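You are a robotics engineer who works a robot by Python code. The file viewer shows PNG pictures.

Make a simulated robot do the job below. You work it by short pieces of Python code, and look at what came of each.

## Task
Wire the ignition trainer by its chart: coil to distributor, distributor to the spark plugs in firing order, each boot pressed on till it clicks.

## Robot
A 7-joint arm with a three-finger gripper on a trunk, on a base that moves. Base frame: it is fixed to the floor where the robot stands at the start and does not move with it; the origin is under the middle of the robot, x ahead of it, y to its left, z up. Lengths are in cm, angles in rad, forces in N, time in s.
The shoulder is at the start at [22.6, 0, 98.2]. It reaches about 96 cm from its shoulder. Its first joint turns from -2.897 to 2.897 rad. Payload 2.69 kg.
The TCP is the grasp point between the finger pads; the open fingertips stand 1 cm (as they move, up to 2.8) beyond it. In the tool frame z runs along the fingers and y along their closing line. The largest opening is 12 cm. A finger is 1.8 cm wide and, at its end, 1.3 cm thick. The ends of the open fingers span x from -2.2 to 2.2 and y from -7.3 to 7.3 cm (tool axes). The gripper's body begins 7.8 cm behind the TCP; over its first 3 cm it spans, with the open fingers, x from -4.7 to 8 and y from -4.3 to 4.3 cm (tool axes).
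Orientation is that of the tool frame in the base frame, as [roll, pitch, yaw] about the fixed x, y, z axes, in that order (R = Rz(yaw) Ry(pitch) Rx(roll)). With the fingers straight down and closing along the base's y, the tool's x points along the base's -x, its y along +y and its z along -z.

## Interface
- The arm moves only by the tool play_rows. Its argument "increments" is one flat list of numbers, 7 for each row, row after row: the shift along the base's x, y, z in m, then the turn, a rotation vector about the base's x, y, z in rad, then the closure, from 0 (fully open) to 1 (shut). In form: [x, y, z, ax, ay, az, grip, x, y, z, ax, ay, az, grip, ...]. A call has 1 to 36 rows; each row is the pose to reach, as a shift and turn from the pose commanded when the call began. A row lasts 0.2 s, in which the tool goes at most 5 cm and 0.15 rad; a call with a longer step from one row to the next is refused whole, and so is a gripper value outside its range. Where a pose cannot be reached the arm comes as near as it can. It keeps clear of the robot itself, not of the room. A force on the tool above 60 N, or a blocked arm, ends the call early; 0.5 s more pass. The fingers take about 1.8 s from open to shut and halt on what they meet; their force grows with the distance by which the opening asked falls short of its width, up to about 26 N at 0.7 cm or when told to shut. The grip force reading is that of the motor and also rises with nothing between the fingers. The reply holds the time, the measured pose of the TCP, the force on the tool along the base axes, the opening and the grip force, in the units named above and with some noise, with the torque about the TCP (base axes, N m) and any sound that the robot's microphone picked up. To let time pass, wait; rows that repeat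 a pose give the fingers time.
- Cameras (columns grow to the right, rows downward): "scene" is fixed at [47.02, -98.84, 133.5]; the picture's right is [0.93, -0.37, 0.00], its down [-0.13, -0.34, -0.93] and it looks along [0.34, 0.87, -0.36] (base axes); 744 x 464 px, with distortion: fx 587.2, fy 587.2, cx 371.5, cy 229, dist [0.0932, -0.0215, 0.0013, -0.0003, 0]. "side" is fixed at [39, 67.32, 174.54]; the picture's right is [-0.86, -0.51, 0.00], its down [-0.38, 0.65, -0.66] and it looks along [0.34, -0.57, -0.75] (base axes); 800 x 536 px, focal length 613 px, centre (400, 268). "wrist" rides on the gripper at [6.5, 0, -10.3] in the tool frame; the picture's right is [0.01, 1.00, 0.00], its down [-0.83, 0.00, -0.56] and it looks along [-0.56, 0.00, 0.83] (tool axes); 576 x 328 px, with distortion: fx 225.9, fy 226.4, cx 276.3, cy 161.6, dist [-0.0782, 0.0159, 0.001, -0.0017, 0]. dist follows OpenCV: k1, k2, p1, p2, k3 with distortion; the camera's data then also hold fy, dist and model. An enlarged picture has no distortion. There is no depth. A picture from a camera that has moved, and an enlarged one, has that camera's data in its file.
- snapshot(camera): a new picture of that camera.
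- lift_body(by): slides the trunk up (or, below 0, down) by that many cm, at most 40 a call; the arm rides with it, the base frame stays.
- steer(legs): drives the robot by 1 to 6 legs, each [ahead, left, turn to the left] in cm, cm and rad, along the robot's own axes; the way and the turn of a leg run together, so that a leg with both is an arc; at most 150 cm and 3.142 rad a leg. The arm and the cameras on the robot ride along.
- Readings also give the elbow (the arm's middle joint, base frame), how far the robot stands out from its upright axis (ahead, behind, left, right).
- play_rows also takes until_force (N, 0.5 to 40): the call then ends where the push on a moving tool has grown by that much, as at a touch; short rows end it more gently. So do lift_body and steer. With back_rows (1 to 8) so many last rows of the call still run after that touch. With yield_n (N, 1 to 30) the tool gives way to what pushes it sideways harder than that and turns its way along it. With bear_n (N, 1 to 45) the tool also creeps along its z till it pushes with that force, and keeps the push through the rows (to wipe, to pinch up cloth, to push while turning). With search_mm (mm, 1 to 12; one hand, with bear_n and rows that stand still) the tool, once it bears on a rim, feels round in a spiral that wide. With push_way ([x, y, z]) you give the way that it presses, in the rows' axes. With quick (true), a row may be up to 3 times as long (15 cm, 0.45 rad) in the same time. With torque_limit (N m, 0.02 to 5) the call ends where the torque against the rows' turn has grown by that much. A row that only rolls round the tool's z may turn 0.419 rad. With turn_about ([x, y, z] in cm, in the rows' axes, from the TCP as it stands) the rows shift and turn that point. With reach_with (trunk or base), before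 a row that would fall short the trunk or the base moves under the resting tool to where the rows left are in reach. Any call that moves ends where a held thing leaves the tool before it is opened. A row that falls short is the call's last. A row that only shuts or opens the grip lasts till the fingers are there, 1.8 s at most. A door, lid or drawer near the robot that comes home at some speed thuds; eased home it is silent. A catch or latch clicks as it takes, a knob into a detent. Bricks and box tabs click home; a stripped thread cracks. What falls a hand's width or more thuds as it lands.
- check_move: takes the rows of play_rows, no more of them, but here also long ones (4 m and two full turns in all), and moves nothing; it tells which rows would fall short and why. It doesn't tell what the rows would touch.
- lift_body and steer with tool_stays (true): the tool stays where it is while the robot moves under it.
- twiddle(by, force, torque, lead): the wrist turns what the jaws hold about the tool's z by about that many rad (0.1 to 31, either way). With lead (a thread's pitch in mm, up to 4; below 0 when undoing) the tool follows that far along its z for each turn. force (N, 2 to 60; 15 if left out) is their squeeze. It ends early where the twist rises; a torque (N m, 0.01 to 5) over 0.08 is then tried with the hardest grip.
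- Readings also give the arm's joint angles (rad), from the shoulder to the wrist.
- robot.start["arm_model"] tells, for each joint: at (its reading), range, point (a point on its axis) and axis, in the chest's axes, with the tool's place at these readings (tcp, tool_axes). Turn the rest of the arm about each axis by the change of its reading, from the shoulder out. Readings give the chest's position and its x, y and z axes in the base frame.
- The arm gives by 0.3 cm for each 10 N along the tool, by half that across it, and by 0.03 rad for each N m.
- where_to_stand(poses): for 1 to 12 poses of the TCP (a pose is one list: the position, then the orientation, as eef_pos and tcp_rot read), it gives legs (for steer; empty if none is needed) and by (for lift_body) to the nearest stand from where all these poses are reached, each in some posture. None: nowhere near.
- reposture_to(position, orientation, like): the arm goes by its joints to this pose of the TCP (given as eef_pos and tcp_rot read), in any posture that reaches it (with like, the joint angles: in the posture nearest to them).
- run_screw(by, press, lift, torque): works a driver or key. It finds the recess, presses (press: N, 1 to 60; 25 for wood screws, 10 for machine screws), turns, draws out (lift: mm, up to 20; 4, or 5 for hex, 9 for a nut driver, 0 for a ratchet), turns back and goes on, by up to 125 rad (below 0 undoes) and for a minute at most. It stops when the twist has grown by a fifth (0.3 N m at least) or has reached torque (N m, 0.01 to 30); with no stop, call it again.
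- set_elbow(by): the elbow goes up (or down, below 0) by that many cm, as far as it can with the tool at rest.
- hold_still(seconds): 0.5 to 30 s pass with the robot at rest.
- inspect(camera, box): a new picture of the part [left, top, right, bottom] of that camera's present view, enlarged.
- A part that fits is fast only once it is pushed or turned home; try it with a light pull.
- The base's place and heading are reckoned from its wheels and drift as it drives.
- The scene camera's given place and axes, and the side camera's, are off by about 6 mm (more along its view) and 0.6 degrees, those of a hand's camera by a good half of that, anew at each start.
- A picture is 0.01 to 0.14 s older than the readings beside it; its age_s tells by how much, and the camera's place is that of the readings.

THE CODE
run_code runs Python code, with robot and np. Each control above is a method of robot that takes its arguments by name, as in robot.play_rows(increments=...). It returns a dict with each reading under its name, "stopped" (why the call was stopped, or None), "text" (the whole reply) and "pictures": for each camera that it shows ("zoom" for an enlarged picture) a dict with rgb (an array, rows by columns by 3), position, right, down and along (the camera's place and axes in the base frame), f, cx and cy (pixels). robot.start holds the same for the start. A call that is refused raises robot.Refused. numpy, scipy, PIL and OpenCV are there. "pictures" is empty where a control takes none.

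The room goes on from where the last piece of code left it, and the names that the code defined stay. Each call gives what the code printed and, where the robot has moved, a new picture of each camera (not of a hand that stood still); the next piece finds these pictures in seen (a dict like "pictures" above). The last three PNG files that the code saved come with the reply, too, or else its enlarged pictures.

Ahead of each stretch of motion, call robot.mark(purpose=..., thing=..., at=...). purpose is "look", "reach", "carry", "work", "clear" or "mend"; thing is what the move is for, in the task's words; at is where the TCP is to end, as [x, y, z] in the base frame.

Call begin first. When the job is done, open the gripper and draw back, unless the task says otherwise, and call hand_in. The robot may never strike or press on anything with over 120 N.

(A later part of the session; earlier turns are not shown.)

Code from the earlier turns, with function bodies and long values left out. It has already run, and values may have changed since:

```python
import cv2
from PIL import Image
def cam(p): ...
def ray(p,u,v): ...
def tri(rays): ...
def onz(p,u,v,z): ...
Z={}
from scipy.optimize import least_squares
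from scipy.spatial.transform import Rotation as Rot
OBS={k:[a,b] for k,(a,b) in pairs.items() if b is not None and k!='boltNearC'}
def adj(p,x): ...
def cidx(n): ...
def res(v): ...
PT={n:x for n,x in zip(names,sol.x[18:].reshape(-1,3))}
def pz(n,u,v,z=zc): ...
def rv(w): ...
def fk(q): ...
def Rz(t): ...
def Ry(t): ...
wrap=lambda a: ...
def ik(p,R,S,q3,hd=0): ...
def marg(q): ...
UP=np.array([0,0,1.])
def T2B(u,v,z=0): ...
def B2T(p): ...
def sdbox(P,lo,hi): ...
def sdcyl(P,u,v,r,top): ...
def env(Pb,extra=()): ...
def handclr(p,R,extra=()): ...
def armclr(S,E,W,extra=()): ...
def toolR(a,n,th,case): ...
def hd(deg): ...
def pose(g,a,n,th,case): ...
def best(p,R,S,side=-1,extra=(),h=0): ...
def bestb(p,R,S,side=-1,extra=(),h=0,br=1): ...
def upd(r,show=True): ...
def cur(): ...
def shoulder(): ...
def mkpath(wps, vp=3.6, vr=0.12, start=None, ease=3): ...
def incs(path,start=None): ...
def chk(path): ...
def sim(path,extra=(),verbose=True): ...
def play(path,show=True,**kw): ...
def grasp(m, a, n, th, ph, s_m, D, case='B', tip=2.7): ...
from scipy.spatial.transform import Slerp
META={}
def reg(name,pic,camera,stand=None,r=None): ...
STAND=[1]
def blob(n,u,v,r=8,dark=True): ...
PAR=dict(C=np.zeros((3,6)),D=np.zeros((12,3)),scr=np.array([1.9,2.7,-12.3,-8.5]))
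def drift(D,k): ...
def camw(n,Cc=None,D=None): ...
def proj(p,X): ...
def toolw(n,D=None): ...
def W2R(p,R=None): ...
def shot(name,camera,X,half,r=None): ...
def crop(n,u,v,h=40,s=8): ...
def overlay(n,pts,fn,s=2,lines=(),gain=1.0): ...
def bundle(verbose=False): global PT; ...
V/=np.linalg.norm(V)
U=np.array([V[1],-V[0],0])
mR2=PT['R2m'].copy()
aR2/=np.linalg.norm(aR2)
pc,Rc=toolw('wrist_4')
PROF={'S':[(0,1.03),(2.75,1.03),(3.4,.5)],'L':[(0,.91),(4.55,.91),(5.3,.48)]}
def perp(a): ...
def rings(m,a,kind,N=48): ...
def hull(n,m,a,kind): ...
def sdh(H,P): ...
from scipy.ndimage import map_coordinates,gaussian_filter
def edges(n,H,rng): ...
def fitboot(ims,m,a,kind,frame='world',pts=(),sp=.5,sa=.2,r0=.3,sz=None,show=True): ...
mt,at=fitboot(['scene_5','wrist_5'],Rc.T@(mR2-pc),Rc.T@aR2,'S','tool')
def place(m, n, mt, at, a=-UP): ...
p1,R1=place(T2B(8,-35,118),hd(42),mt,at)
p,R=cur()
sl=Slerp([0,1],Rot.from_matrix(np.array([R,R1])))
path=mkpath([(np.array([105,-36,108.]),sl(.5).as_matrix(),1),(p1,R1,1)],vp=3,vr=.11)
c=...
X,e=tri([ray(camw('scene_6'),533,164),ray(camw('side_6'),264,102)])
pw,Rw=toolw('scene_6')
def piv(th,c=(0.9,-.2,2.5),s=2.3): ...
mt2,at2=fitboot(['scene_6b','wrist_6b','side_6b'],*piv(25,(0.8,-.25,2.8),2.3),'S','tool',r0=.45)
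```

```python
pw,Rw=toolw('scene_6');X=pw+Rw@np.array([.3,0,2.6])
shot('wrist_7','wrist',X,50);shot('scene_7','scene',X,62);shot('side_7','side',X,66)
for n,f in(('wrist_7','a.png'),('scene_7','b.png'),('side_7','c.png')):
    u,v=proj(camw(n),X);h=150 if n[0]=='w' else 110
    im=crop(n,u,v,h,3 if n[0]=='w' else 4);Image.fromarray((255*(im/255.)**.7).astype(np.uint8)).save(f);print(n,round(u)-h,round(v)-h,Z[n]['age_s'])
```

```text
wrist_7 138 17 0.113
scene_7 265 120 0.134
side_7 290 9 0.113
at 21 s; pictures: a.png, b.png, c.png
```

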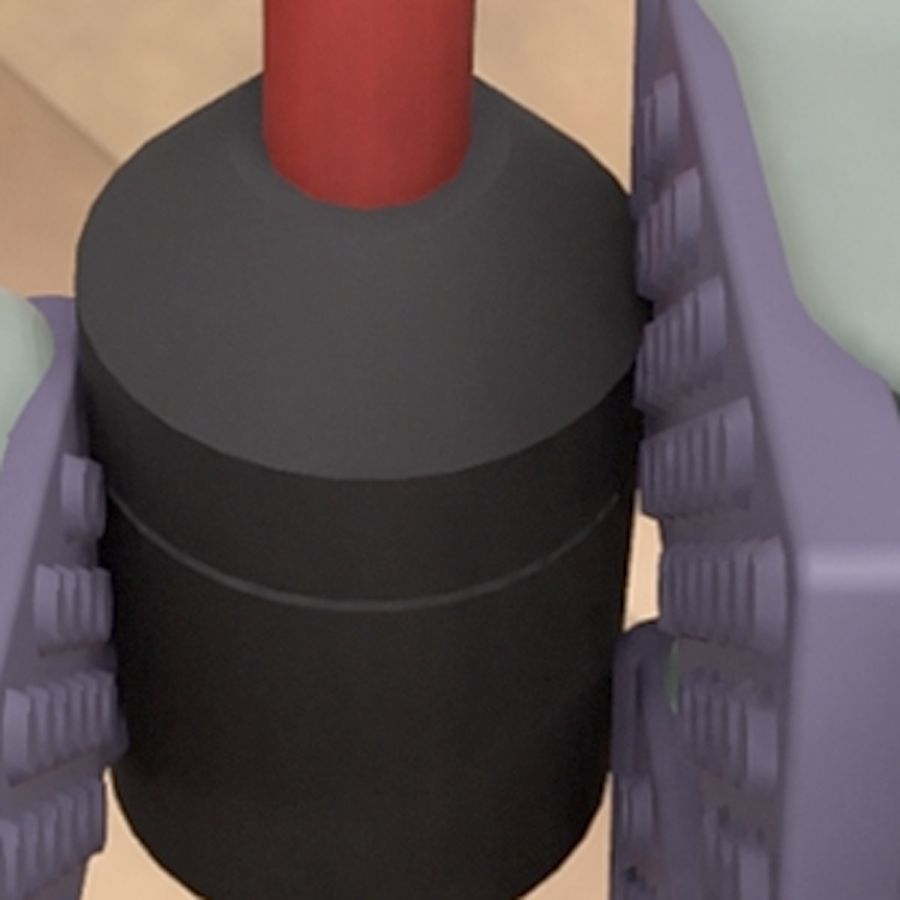

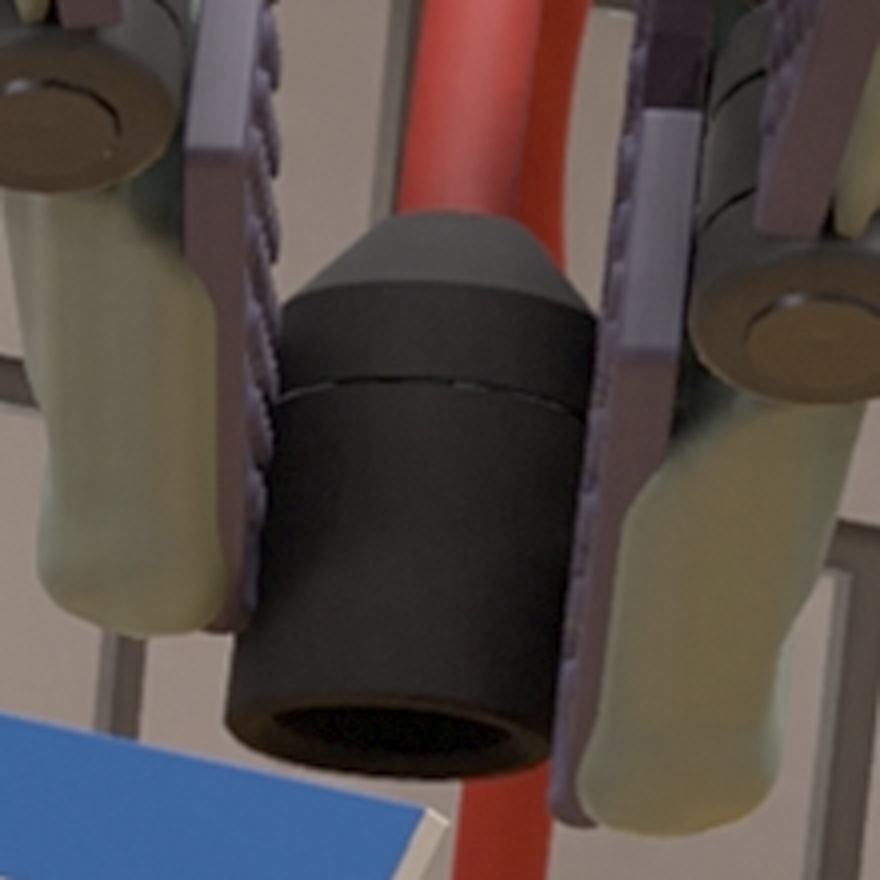

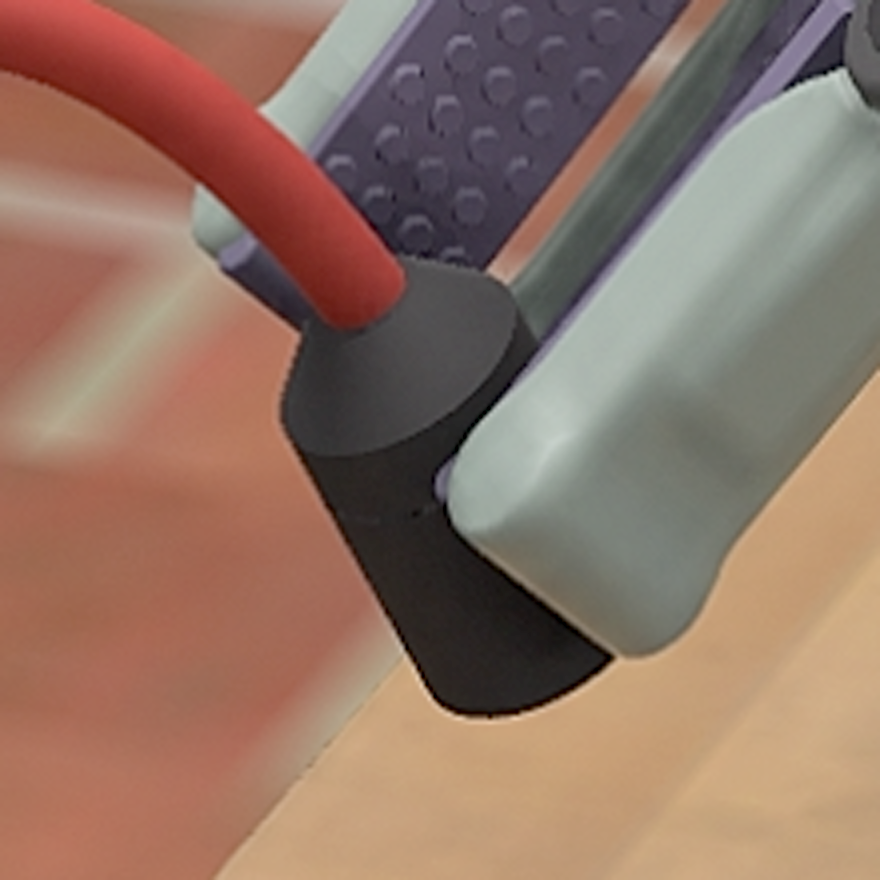

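```python
PROF['S']=[(0,1.0),(2.7,1.0),(3.35,.5)]
mt2,at2=fitboot(['scene_7','wrist_7','side_7'],*piv(15,(0.8,-.25,2.8),2.3),'S','tool',r0=.2,pts=[('scene_7',0,362.2,304.2),('side_7',3.35,380.2,82.4),('side_7',2.7,391,100),('wrist_7',3.35,260.4,63.4),('wrist_7',2.7,259.4,108.4)])
print(np.degrees(np.arctan2(at2[2],-at2[0])))
```

```text
scene_7 46 edge pts, rms cm 0.023
   wrist_7 2 edge pts, rms cm 0.063
   side_7 34 edge pts, rms cm 0.022
  mouth [-1.43 -0.13  3.27] axis [-0.938  0.003  0.347]
20.274611619368912
at 21 s; pictures: fit.png
```

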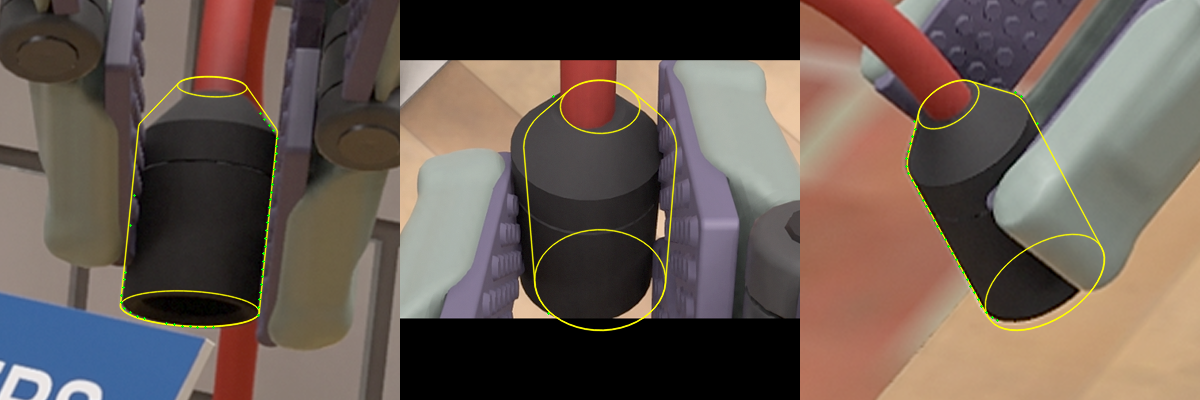

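```python
cs=[cam(robot.snapshot(camera='wrist')['pictures']['wrist']) for i in range(8)]
P=np.array([c['position'] for c in cs]);print(P, P.std(0));print(np.array([c['along'] for c in cs]))
r=robot.snapshot(camera='wrist');print({k:v for k,v in r.items() if k!='pictures'})
for n in META:
    if META[n]['cam']=='wrist':
        m=META[n];c=Z[n];print(n,(m['R'].T@(c['position']-m['p'])).round(2),(m['R'].T@c['right']).round(4),(m['R'].T@c['along']).round(4))
```

```text
[[ 97.99 -28.81 132.83]
 [ 97.99 -28.81 132.83]
 [ 97.99 -28.81 132.83]
 [ 97.99 -28.81 132.83]
 [ 97.99 -28.81 132.83]
 [ 97.99 -28.81 132.83]
 [ 97.99 -28.81 132.83]
 [ 97.99 -28.81 132.83]] [0. 0. 0.]
[[ 0.1284  0.1477 -0.9806]
 [ 0.1284  0.1477 -0.9806]
 [ 0.1284  0.1477 -0.9806]
 [ 0.1284  0.1477 -0.9806]
 [ 0.1284  0.1477 -0.9806]
 [ 0.1284  0.1477 -0.9806]
 [ 0.1284  0.1477 -0.9806]
 [ 0.1284  0.1477 -0.9806]]
{'stopped': None, 'text': 'taken', 'taken': ''}
wrist_f [  6.41  -0.07 -10.36] [0.0055 1.     0.0012] [-0.5562  0.0021  0.8309]
wrist_t [  6.41  -0.07 -10.36] [0.0055 1.     0.0012] [-0.5562  0.0021  0.8309]
wrist0 [  6.41  -0.07 -10.36] [0.0055 1.     0.0012] [-0.5562  0.0021  0.8309]
wrist_1a [  6.53  -0.08 -10.28] [ 0.0058  1.     -0.    ] [-0.5566  0.0032  0.8307]
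wrist_1 [  6.53  -0.08 -10.28] [ 0.0058  1.     -0.    ] [-0.5566  0.0032  0.8307]
wrist_2 [  6.53   0.05 -10.29] [4.8e-03 1.0e+00 3.0e-04] [-0.5552  0.0024  0.8317]
wrist_3 [  6.54   0.06 -10.27] [5.4e-03 1.0e+00 3.0e-04] [-0.5553  0.0028  0.8316]
wrist_4 [ 6.380e+00 -1.000e-02 -1.032e+01] [0.0028 1.     0.0015] [-5.557e-01  4.000e-04  8.315e-01]
wrist_5 [  6.58  -0.03 -10.27] [0.0034 1.     0.0023] [-5.571e-01 -1.000e-04  8.305e-01]
wrist_6 [  6.45  -0.24 -10.18] [0.0088 0.9999 0.0023] [-0.5569  0.003   0.8305]
wrist_6a [  6.46  -0.24 -10.17] [0.0092 0.9999 0.0019] [-0.5574  0.0035  0.8301]
wrist_6b [  6.46  -0.24 -10.17] [0.0092 0.9999 0.0019] [-0.5574  0.0035  0.8301]
wrist_7 [  6.46  -0.24 -10.17] [0.0092 0.9999 0.0019] [-0.5574  0.0035  0.8301]
at 21 s; pictures: none, as the robot has not moved
```

```python
ks=['wrist0','wrist_1','wrist_2','wrist_3','wrist_4','wrist_5']
def cR(c): return np.stack([c['right'],c['down'],c['along']],1)
MR=Rot.from_matrix(np.array([META[n]['R'].T@cR(Z[n]) for n in ks])).mean().as_matrix();MP=np.array([6.5,0,-10.3]);print(MR.round(4))
def tool_from(c):
    R=Rot.from_matrix(cR(c)@MR.T).as_matrix();return np.array(c['position'])-R@MP,R
old={n:META[n]['p'].copy() for n in META}
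for n in META:
    g=[k for k in META if META[k]['cam']=='wrist' and np.allclose(old[k],old[n])]
    if g:META[n]['p'],META[n]['R']=tool_from(Z[g[-1]])
def wcam(): return cam(robot.snapshot(camera='wrist')['pictures']['wrist'])
def cur(): return tool_from(wcam())
def reg(name,pic,camera,stand=None,r=None):
    Z[name]=pic;p,R=tool_from(pic) if camera=='wrist' else cur()
    META[name]=dict(cam=camera,stand=STAND[0] if stand is None else stand,p=p,R=R)
for k,uv in dict(Tc=(545,153),Tm=(489,238),Tb=(400,273),Td=(660,267),T1=(516,389),P1=(840,584)).items():OBS[k].append(('wrist_6a',(uv[0]+.5)/2-.5,(uv[1]+.5)/2-.5))
bundle()
PROF['S']=[(0,1.0),(2.62,1.0),(3.25,.5)]
mt2,at2=fitboot(['scene_7','wrist_7','side_7'],mt2,at2,'S','tool',r0=.2,pts=[('scene_7',0,362.2,304.2),('side_7',3.25,380.2,82.4),('side_7',2.62,391,100),('wrist_7',3.25,260.4,63.4),('wrist_7',2.62,259.4,108.4)])
print(np.degrees(np.arctan2(at2[2],-at2[0])))
```

```text
[[ 4.600e-03 -8.312e-01 -5.560e-01]
 [ 1.000e+00  4.400e-03  1.800e-03]
 [ 9.000e-04 -5.560e-01  8.312e-01]]
cost 16.5 C [[0.538, 0.615, -0.157, -0.001, -0.007, -0.008], [-0.071, 0.175, 0.503, 0.002, -0.003, -0.002], [-0.127, 0.154, -0.04, -0.001, -0.005, 0.004]] D [[0.0, 0.0, 0.0], [0.147, -0.043, -0.002]] scr [  1.7    4.26 -12.73  -9.13] {'F1': [2.22, 1.93, 2.69], 'F2': [0.43, 1.94, 2.7], 'F3': [-0.39, 1.93, 2.7], 'F4': [-2.16, 1.93, 2.7], 'Th1': [0.91, -1.95, 2.69], 'Th2': [-0.82, -1.96, 2.73]}
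    wrist_t L3Lc [-0.9  0.9] [-0.16  0.17]
    side0 chartTL [0.5 1.3] [0.08 0.2 ]
    scene_p chartBR [-2.3  1.8] [-0.15  0.12]
{'coil': [85.56, 20.92, 98.21], 'T1': [85.73, 5.38, 95.95], 'Tm': [87.68, 8.14, 97.35], 'P1': [89.98, -5.65, 98.01], 'P4': [93.64, -27.91, 98.01], 'L2Sc': [57.61, 28.12, 86.99], 'R2c': [108.03, -43.1, 87.02]}
   scene_7 29 edge pts, rms cm 0.037
   wrist_7 19 edge pts, rms cm 0.044
   side_7 47 edge pts, rms cm 0.017
  mouth [-1.19  0.1   3.17] axis [-0.935  0.047  0.351]
20.56538170990803
at 21 s; pictures: fit.png
```

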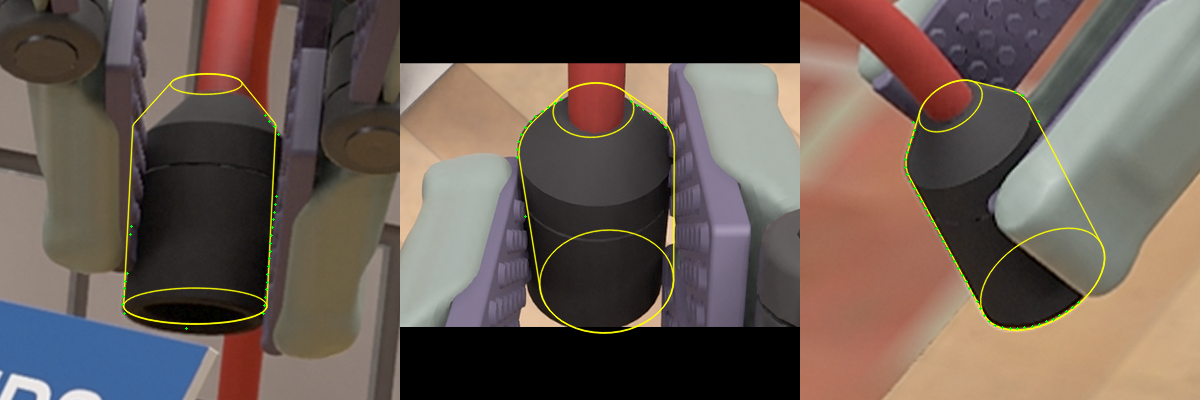

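```python
mt=np.array([-1.3,0,3.2]);at=np.array([-.936,0,.351])
OT=PT['Tm'].copy();OT[2]=0;zc=87.0;zt=86.0
robot.mark(purpose='carry',thing='red coil lead to the middle tower of the distributor',at=[85.5,5.5,98.0])
upd(robot.steer(legs=[[-15,7,0]]));STAND[0]=2;PAR['D'][2]=PAR['D'][1]
def tilt(az,ang): return -(np.cos(np.radians(ang))*UP+np.sin(np.radians(ang))*hd(az))
pw,Rw=cur();X=pw+Rw@np.array([.3,0,2.6])
shot('scene_8','scene',X,62);shot('side_8','side',X,66);shot('wrist_8','wrist',X,50);shot('wrist_8a','wrist',T2B(0,0,97),60)
mt2,at2=fitboot(['scene_8','wrist_8','side_8'],mt,at,'S','tool',r0=.3)
print(np.degrees(np.arctan2(at2[2],-at2[0])))
overlay('wrist_8a',[PT[k] for k in('coil','T1','Tb','Tc','Td','Tm','P1','P2')],'a.png')
```

```text
{'clock': 22.8, 'stopped': None, 'eef_pos': [84.94, -20.24, 120.91], 'tcp_rot': [3.129, -0.788, 0.92], 'ft_force': [0.7, -0.5, 0.3], 'moment': [-0.03, 0.03, 0.05], 'width': 1.96, 'finger_force': 25.7, 'joint angles': [0.915, 1.841, -0.843, 0.819, -1.236, 1.749, -0.731], 'elbow': [47.16, -26.86, 115.16]}
   scene_8 27 edge pts, rms cm 0.023
   wrist_8 46 edge pts, rms cm 0.02
   side_8 44 edge pts, rms cm 0.024
  mouth [-1.27 -0.07  3.3 ] axis [-0.94  -0.012  0.34 ]
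19.879757029408754
at 26 s; pictures: scene, wrist, side, fit.png, a.png
```

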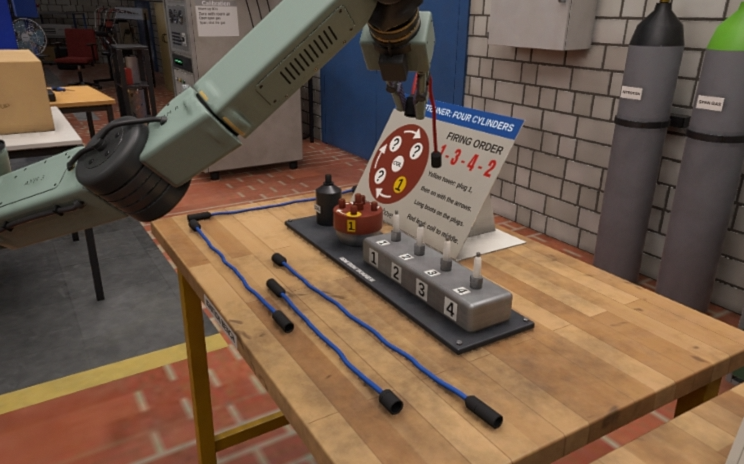

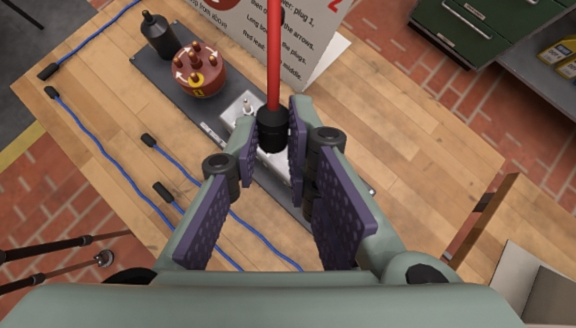

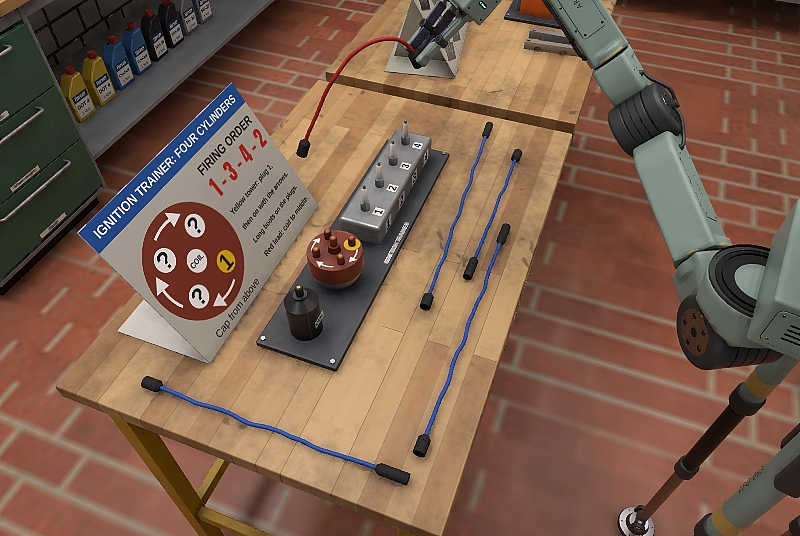

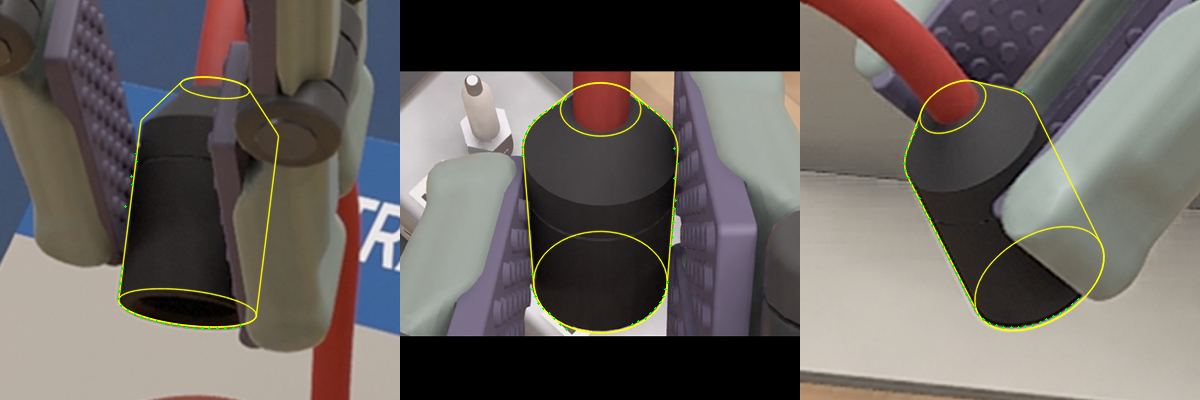

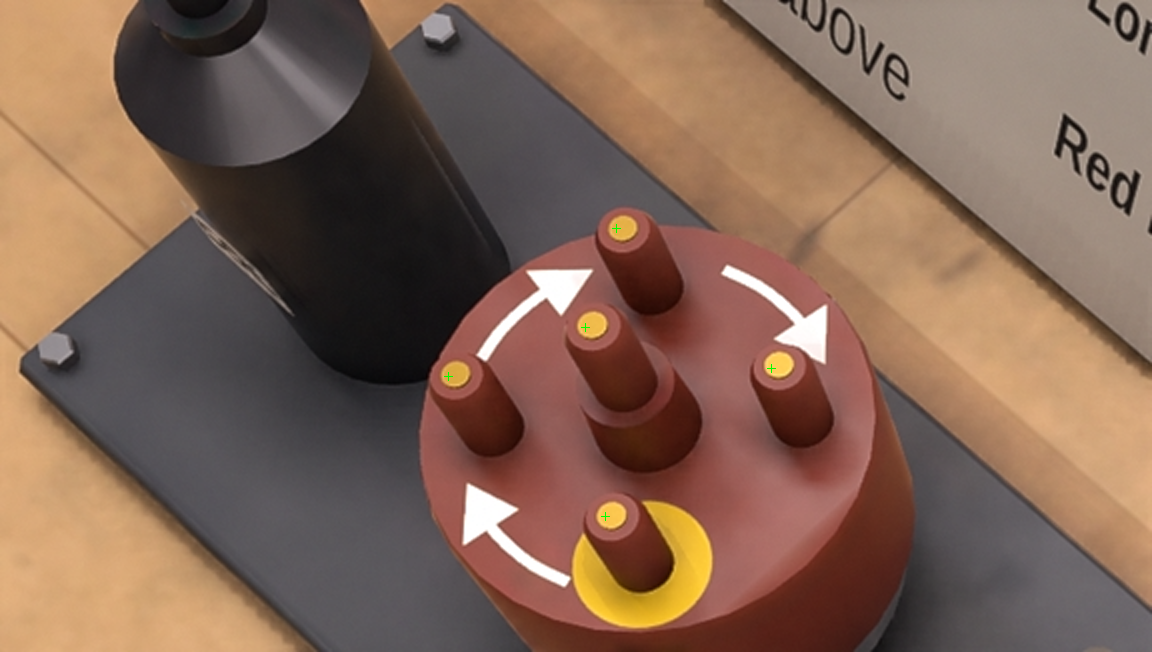

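```python
def addobs(n,d,s=2):
    for k,uv in d.items():OBS[k].append((n,(uv[0]+.5)/s-.5,(uv[1]+.5)/s-.5))
addobs('wrist_8a',dict(Tc=(623,228),Tm=(592,324),Tb=(455.5,374),Td=(779,364),T1=(612,515)))
bundle()
mt2,at2=fitboot(['scene_8','wrist_8','side_8'],mt2,at2,'S','tool',r0=.2,show=False)
mt,at=mt2,at2
W=[(T2B(-8,-17,115),66,80,18),(T2B(-5,-6,107.5),60,112,17),(T2B(-1,-1.5,101),55,122,11),(T2B(0,0,98.6),52,122,0)]
wps=[(*place(m,hd(n),mt,at,tilt(az,an)),1) for m,n,az,an in W]
path=mkpath(wps,vp=1.7,vr=.06);sim(path);c=chk(path);print(c)
```

```text
cost 16.9 C [[0.529, 0.614, -0.155, -0.001, -0.007, -0.008], [-0.071, 0.173, 0.502, 0.002, -0.003, -0.002], [-0.13, 0.156, -0.037, -0.001, -0.005, 0.004]] D [[0.0, 0.0, 0.0], [0.146, -0.045, -0.002], [-0.005, 0.013, -0.003]] scr [  1.7    4.25 -12.73  -9.13] {'F1': [2.22, 1.93, 2.69], 'F2': [0.43, 1.94, 2.7], 'F3': [-0.39, 1.93, 2.7], 'F4': [-2.16, 1.93, 2.7], 'Th1': [0.91, -1.95, 2.69], 'Th2': [-0.82, -1.96, 2.73]}
    wrist_t L3Lc [-0.9  1. ] [-0.15  0.17]
    side0 chartTL [0.5 1.2] [0.08 0.2 ]
    scene_p chartBR [-2.4  1.8] [-0.15  0.12]
{'coil': [85.56, 20.92, 98.21], 'T1': [85.72, 5.37, 95.95], 'Tm': [87.68, 8.14, 97.35], 'P1': [89.97, -5.65, 98.01], 'P4': [93.64, -27.92, 98.01], 'L2Sc': [57.61, 28.12, 86.99], 'R2c': [108.02, -43.1, 87.02]}
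   scene_8 22 edge pts, rms cm 0.037
   wrist_8 45 edge pts, rms cm 0.024
   side_8 23 edge pts, rms cm 0.024
  mouth [-1.27 -0.08  3.37] axis [-0.937 -0.019  0.349]
27 rows; margin (0.24, 5) hand (np.float64(4.3), 'plugs', 26) arm (np.float64(3.6), 'table', 26) max dq 0.08 q end [ 0.82  1.07 -0.84  1.67 -1.5   1.19 -0.54]
['every row is in reach']
at 26 s; pictures: scene, wrist, side
```

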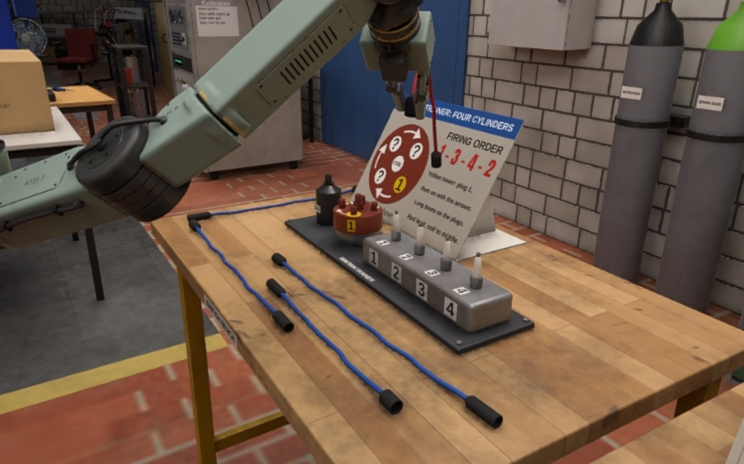

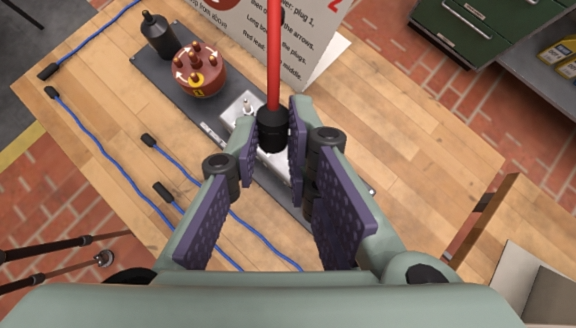

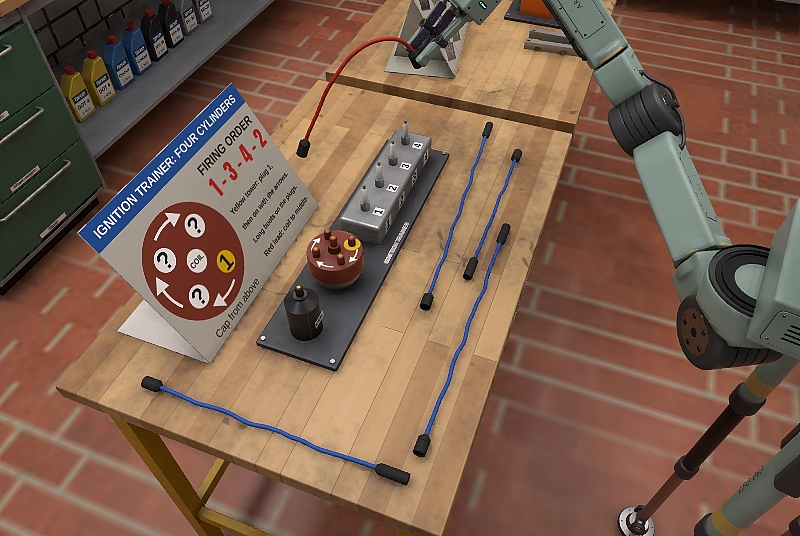

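```python
upd(robot.set_elbow(by=6))
path=mkpath(wps,vp=1.7,vr=.06);Q=sim(path);c=chk(path);print(c)
S,h=shoulder();pe,Re,_=path[-1];E=[e for q,e in ik(pe,Re,S,Q[-1][2],h)][0];print(E)
if c[0].startswith('every') and armclr(S,E,pe-23.5*Re[:,2])[0]>6:
    r=play(path+[path[-1]]*2)
    X=PT['Tm']+UP*1.5
    shot('scene_9','scene',X,62);shot('side_9','side',X,66);shot('wrist_9','wrist',X,70)
```

```text
{'clock': 26.8, 'stopped': None, 'eef_pos': [84.86, -20.19, 120.98], 'tcp_rot': [3.129, -0.788, 0.92], 'ft_force': [-0.2, -0.7, -1.0], 'moment': [-0.04, 0.04, 0.0], 'width': 1.96, 'finger_force': 26.4, 'joint angles': [1.033, 2.075, -1.407, 0.815, -0.639, 1.543, -0.885], 'elbow': [43.32, -26.45, 121.1]}
27 rows; margin (0.09, 0) hand (np.float64(4.3), 'plugs', 26) arm (np.float64(12.2), 'table', 26) max dq 0.08 q end [ 1.04  1.45 -1.31  1.67 -1.02  0.78 -0.69]
['every row is in reach']
[ 45.31450353 -30.45300231  99.77421143]
{'clock': 32.8, 'stopped': None, 'eef_pos': [86.32, 5.84, 101.07], 'tcp_rot': [3.079, -1.213, 1.137], 'ft_force': [0.3, 0.7, -0.2], 'moment': [-0.03, 0.02, -0.02], 'width': 1.96, 'finger_force': 25.8, 'joint angles': [1.063, 1.527, -1.379, 1.681, -0.902, 0.716, -0.754], 'elbow': [44.68, -30.59, 102.45]}
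  >> ['mean force: [0.54, 0.32, -0.07]', "joints allow a turn about the tool's z of: [4.712, -2.443]"]
at 35 s; pictures: scene, wrist, side, 098_zoom.png, 101_zoom.png, 104_zoom.png
```

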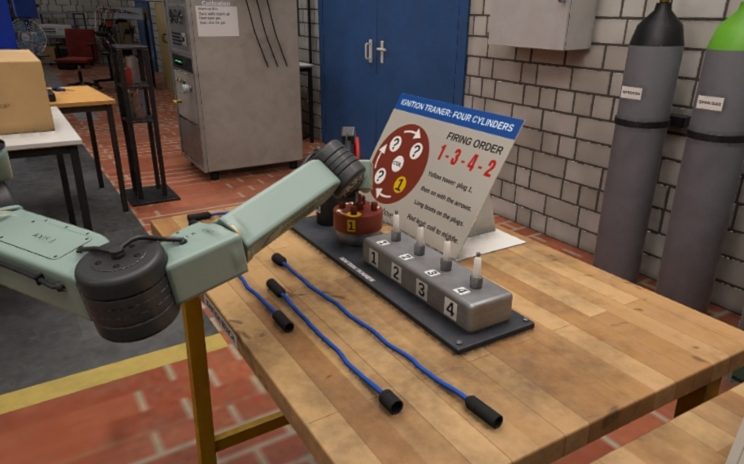

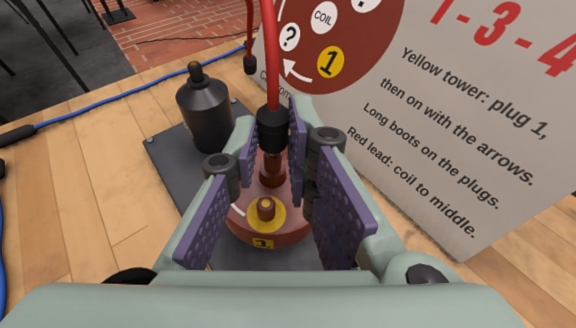

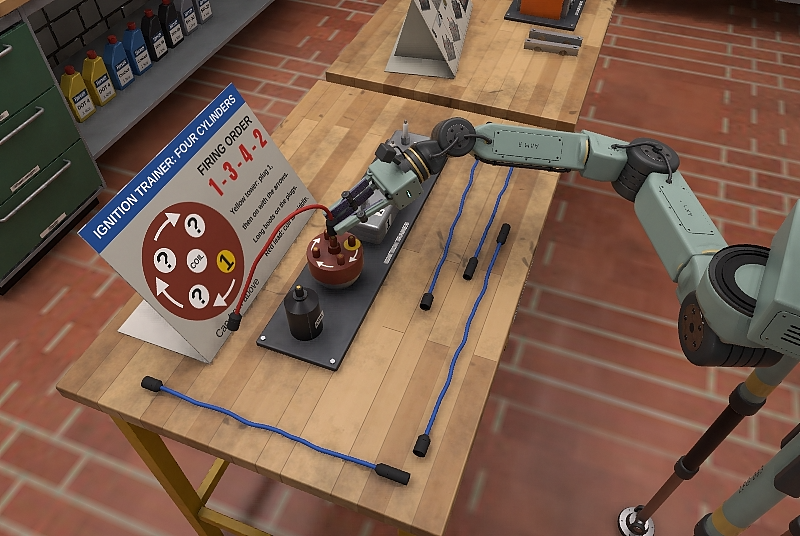

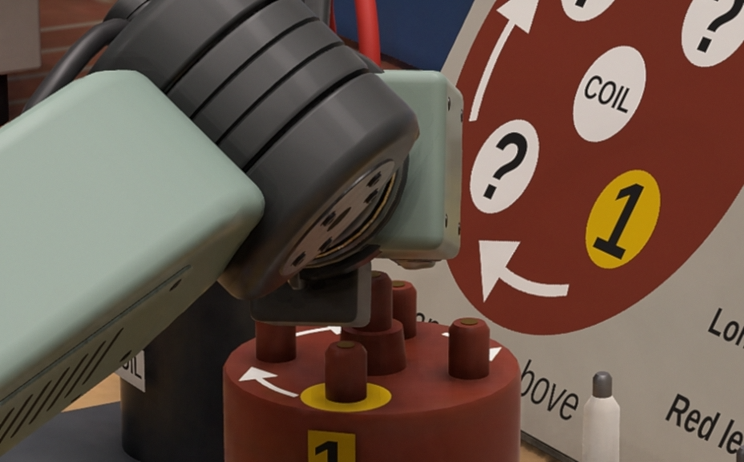

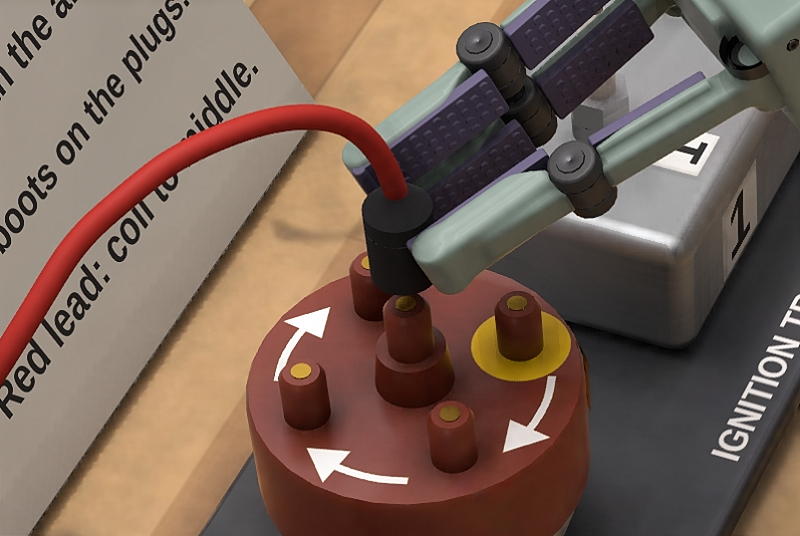

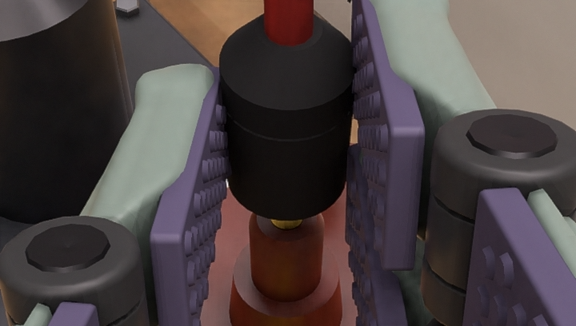

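```python
for c in('scene','side','wrist'):reg(c+'_9f',seen[c],c)
X,e=tri([ray(camw('wrist_9f'),250,64),ray(camw('side_9f'),234,321)]);print(X,B2T(X),e)
shot('side_9b','side',X+UP*3,80);shot('wrist_9b','wrist',X+UP*2,60)
pw,Rw=toolw('side_9')
m,a=fitboot(['side_9','wrist_9'],pw+Rw@mt,Rw@at,'S',r0=.2);print(m-PT['Tm'],Rw.T@(m-pw),Rw.T@a)
overlay('side_9b',[],'a.png',1);overlay('wrist_9b',[],'b.png',1)
```

```text
[94.56890881 28.46851326 91.73146719] [10.12850737 18.92741627 91.73146719] [np.float64(0.04149980809996172), np.float64(0.041499808099999834)]
   side_9 36 edge pts, rms cm 0.01
   wrist_9 54 edge pts, rms cm 0.018
  mouth [87.64  8.06 98.69] axis [-0.    -0.013 -1.   ]
[-0.03836097 -0.07590906  1.33945101] [-1.28519318 -0.07460319  3.35949256] [-0.93989677 -0.01711324  0.34102961]
at 35 s; pictures: fit.png, a.png, b.png
```

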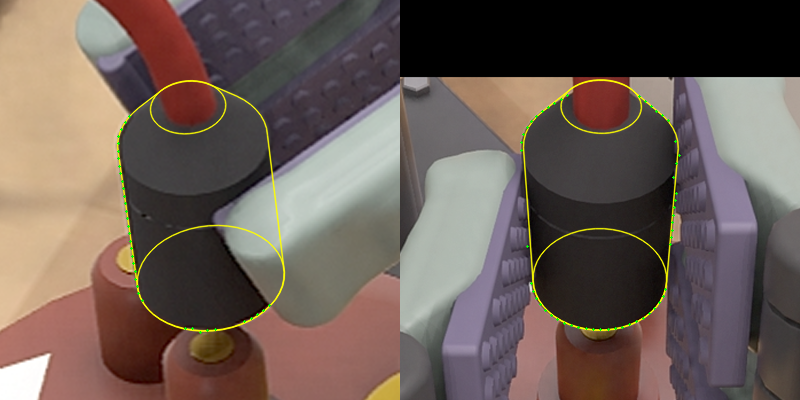

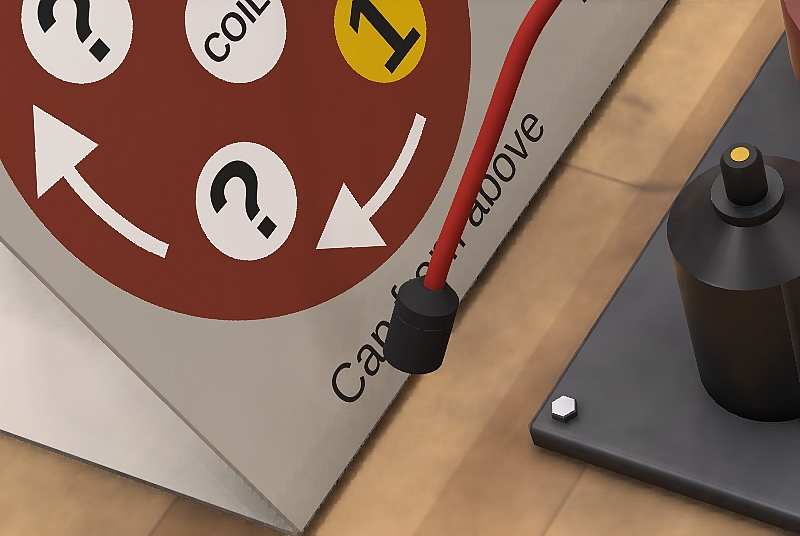

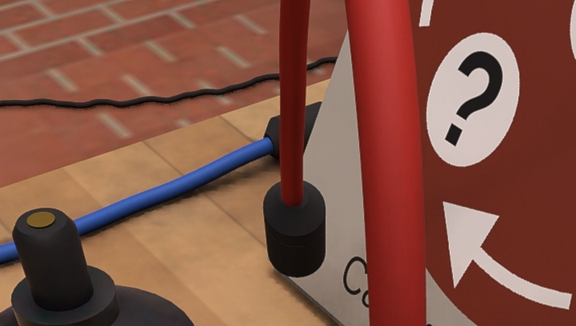

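```python
mt,at=Rw.T@(m-pw),Rw.T@a
wps=[(*place(PT['Tm']+UP*.45,hd(69),mt,at),1)]
path=mkpath(wps,vp=1,vr=.05,ease=2);sim(path)
r=play(path+[path[-1]]*2)
X=PT['Tm']+UP*1.5
shot('side_10','side',X,66);shot('wrist_10','wrist',X,70)
pw,Rw=toolw('side_10')
m,a=fitboot(['side_10','wrist_10'],pw+Rw@mt,Rw@at,'S',r0=.2);print(m-PT['Tm'],Rw.T@(m-pw),Rw.T@a)
def towerlines(k,r=.665,h=1.9,top=.25):
    t=np.linspace(0,2*np.pi,40)[:,None];c=np.cos(t)*U+np.sin(t)*V
    return [PT[k]-UP*top+r*c,PT[k]-UP*h+r*c]
overlay('wrist_10',[PT['Tm'],PT['T1']],'a.png',lines=towerlines('Tm')+rings(m,a,'S')[:1]);overlay('side_10',[PT['Tm'],PT['T1'],PT['Tb'],PT['Tc']],'b.png',lines=towerlines('Tm')+rings(m,a,'S')[:1])
```

```text
8 rows; margin (0.64, 0) hand (np.float64(1.2), 'plugs', 7) arm (np.float64(8.1), 'plugs', 7) max dq 0.08 q end [ 0.91  1.52 -1.38  1.35 -0.61  1.07 -1.17]
{'clock': 37.2, 'stopped': None, 'eef_pos': [87.37, 5.47, 99.95], 'tcp_rot': [3.096, -1.218, 1.423], 'ft_force': [0.7, 0.6, -0.8], 'moment': [-0.08, -0.02, -0.05], 'width': 1.92, 'finger_force': 25.8, 'joint angles': [0.887, 1.438, -1.267, 1.342, -0.749, 1.133, -1.091], 'elbow': [49.63, -27.05, 99.37]}
  >> ['mean force: [-0.5, -0.37, -0.62]', "joints allow a turn about the tool's z of: [4.887, -2.094]"]
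   side_10 26 edge pts, rms cm 0.032
   wrist_10 33 edge pts, rms cm 0.021
  mouth [87.82  8.2  97.63] axis [ 0.001 -0.007 -1.   ]
[0.13946679 0.05695142 0.27979495] [-1.33833089 -0.05162589  3.42981424] [-0.94160434 -0.01318449  0.33646312]
at 39 s; pictures: scene, wrist, side, fit.png, a.png, b.png
```

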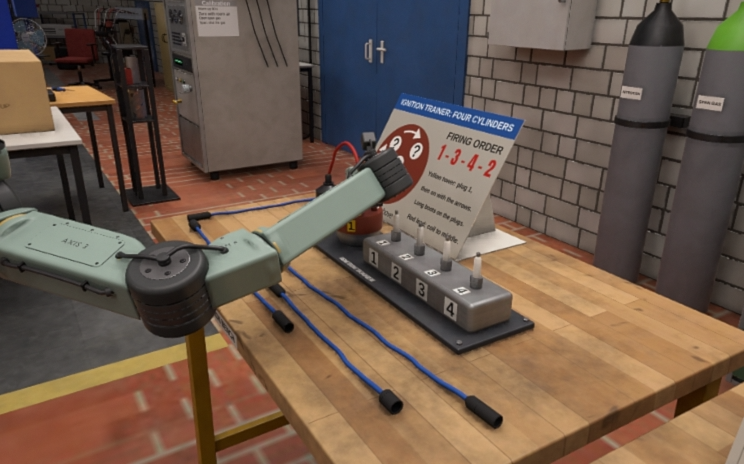

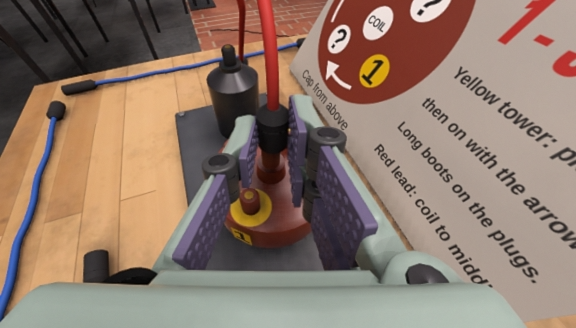

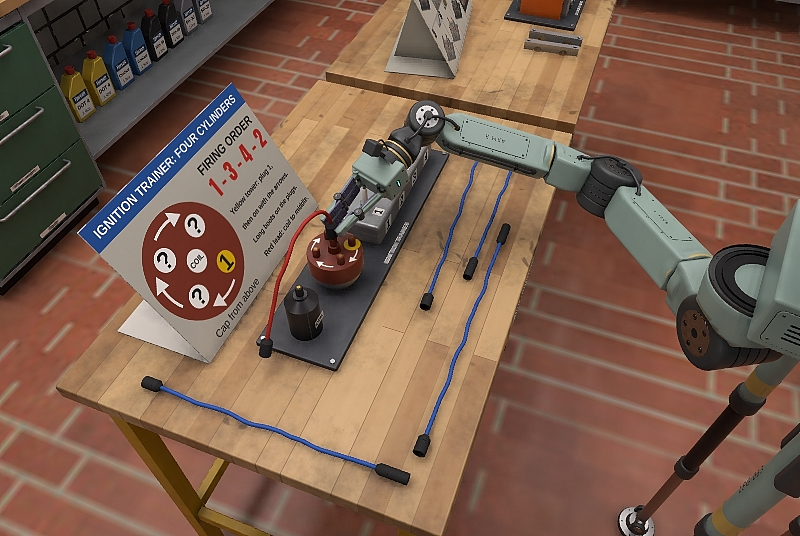

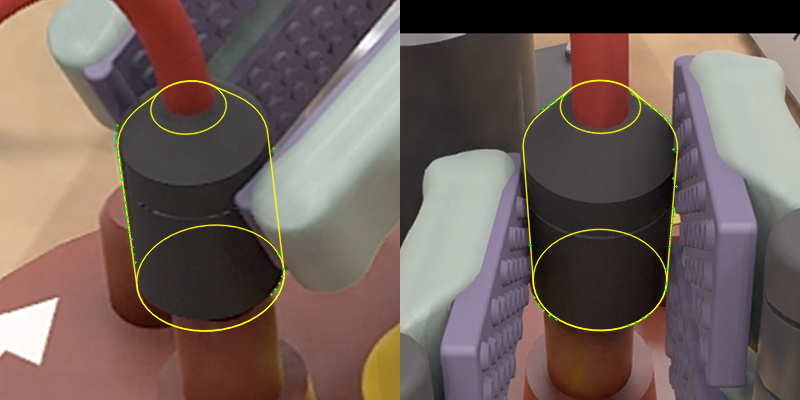

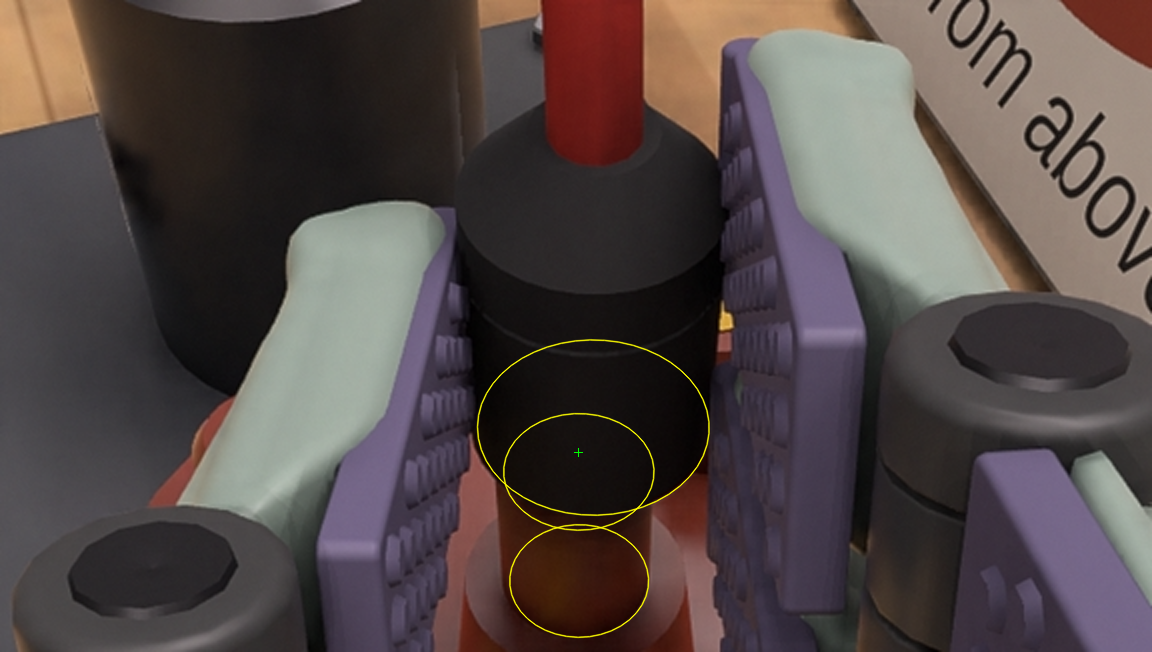

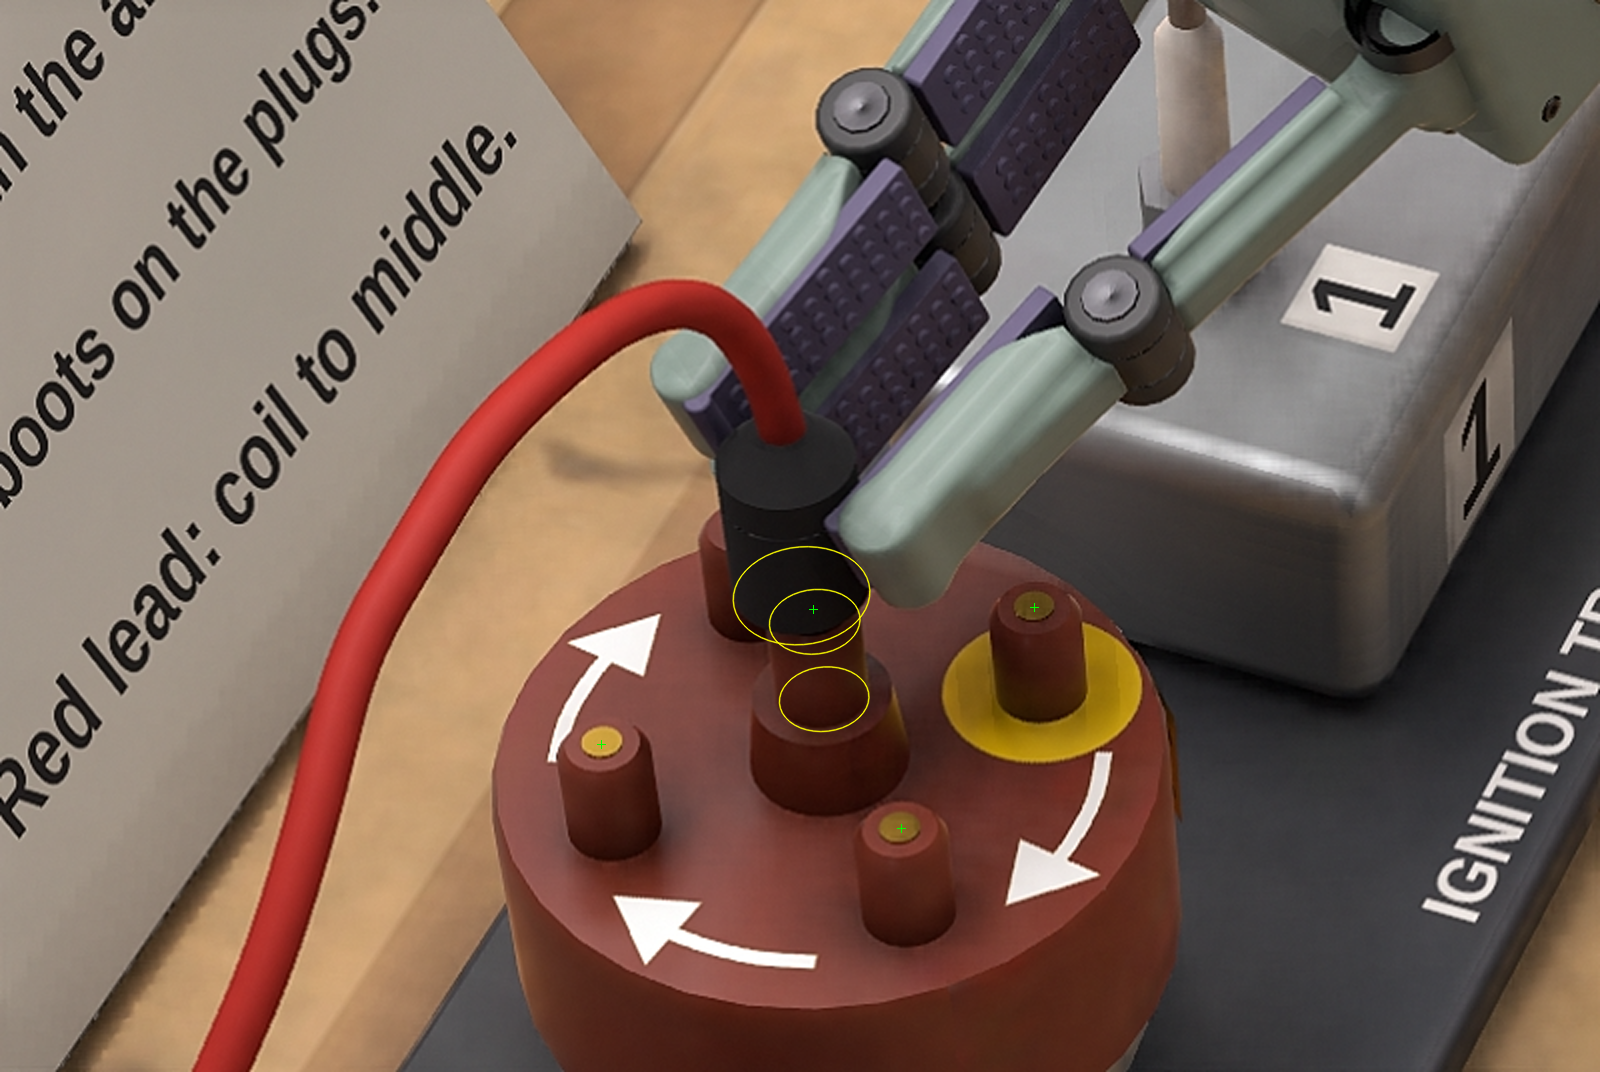

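```python
p,R=cur();d=np.array([-.16,-.03,0])
robot.mark(purpose='work',thing='press the red lead boot on the middle tower',at=[float(x) for x in p+d-UP*2.35])
path=[(p+d-UP*k,R,1) for k in np.r_[0.05,np.arange(.3,3.06,.25)]]
r=play(path,until_force=25)
X=PT['Tm']
shot('side_11','side',X,66);shot('wrist_11','wrist',X,70)
pw,Rw=toolw('side_11');print(pw+Rw@mt-PT['Tm'])
```

```text
{'clock': 42.0, 'stopped': None, 'eef_pos': [87.11, 5.47, 97.83], 'tcp_rot': [3.089, -1.246, 1.427], 'ft_force': [5.4, 3.2, 17.8], 'moment': [0.3, -0.17, -0.01], 'width': 1.92, 'finger_force': 25.2, 'joint angles': [0.902, 1.393, -1.295, 1.358, -0.744, 1.103, -1.136], 'elbow': [49.03, -27.25, 97.93]}
  >> ["joints allow a turn about the tool's z of: [4.887, -2.094]", 'heard: snap']
[-0.11022792  0.11740542 -1.78766159]
at 44 s; pictures: scene, wrist, side, 126_zoom.png, 129_zoom.png
```

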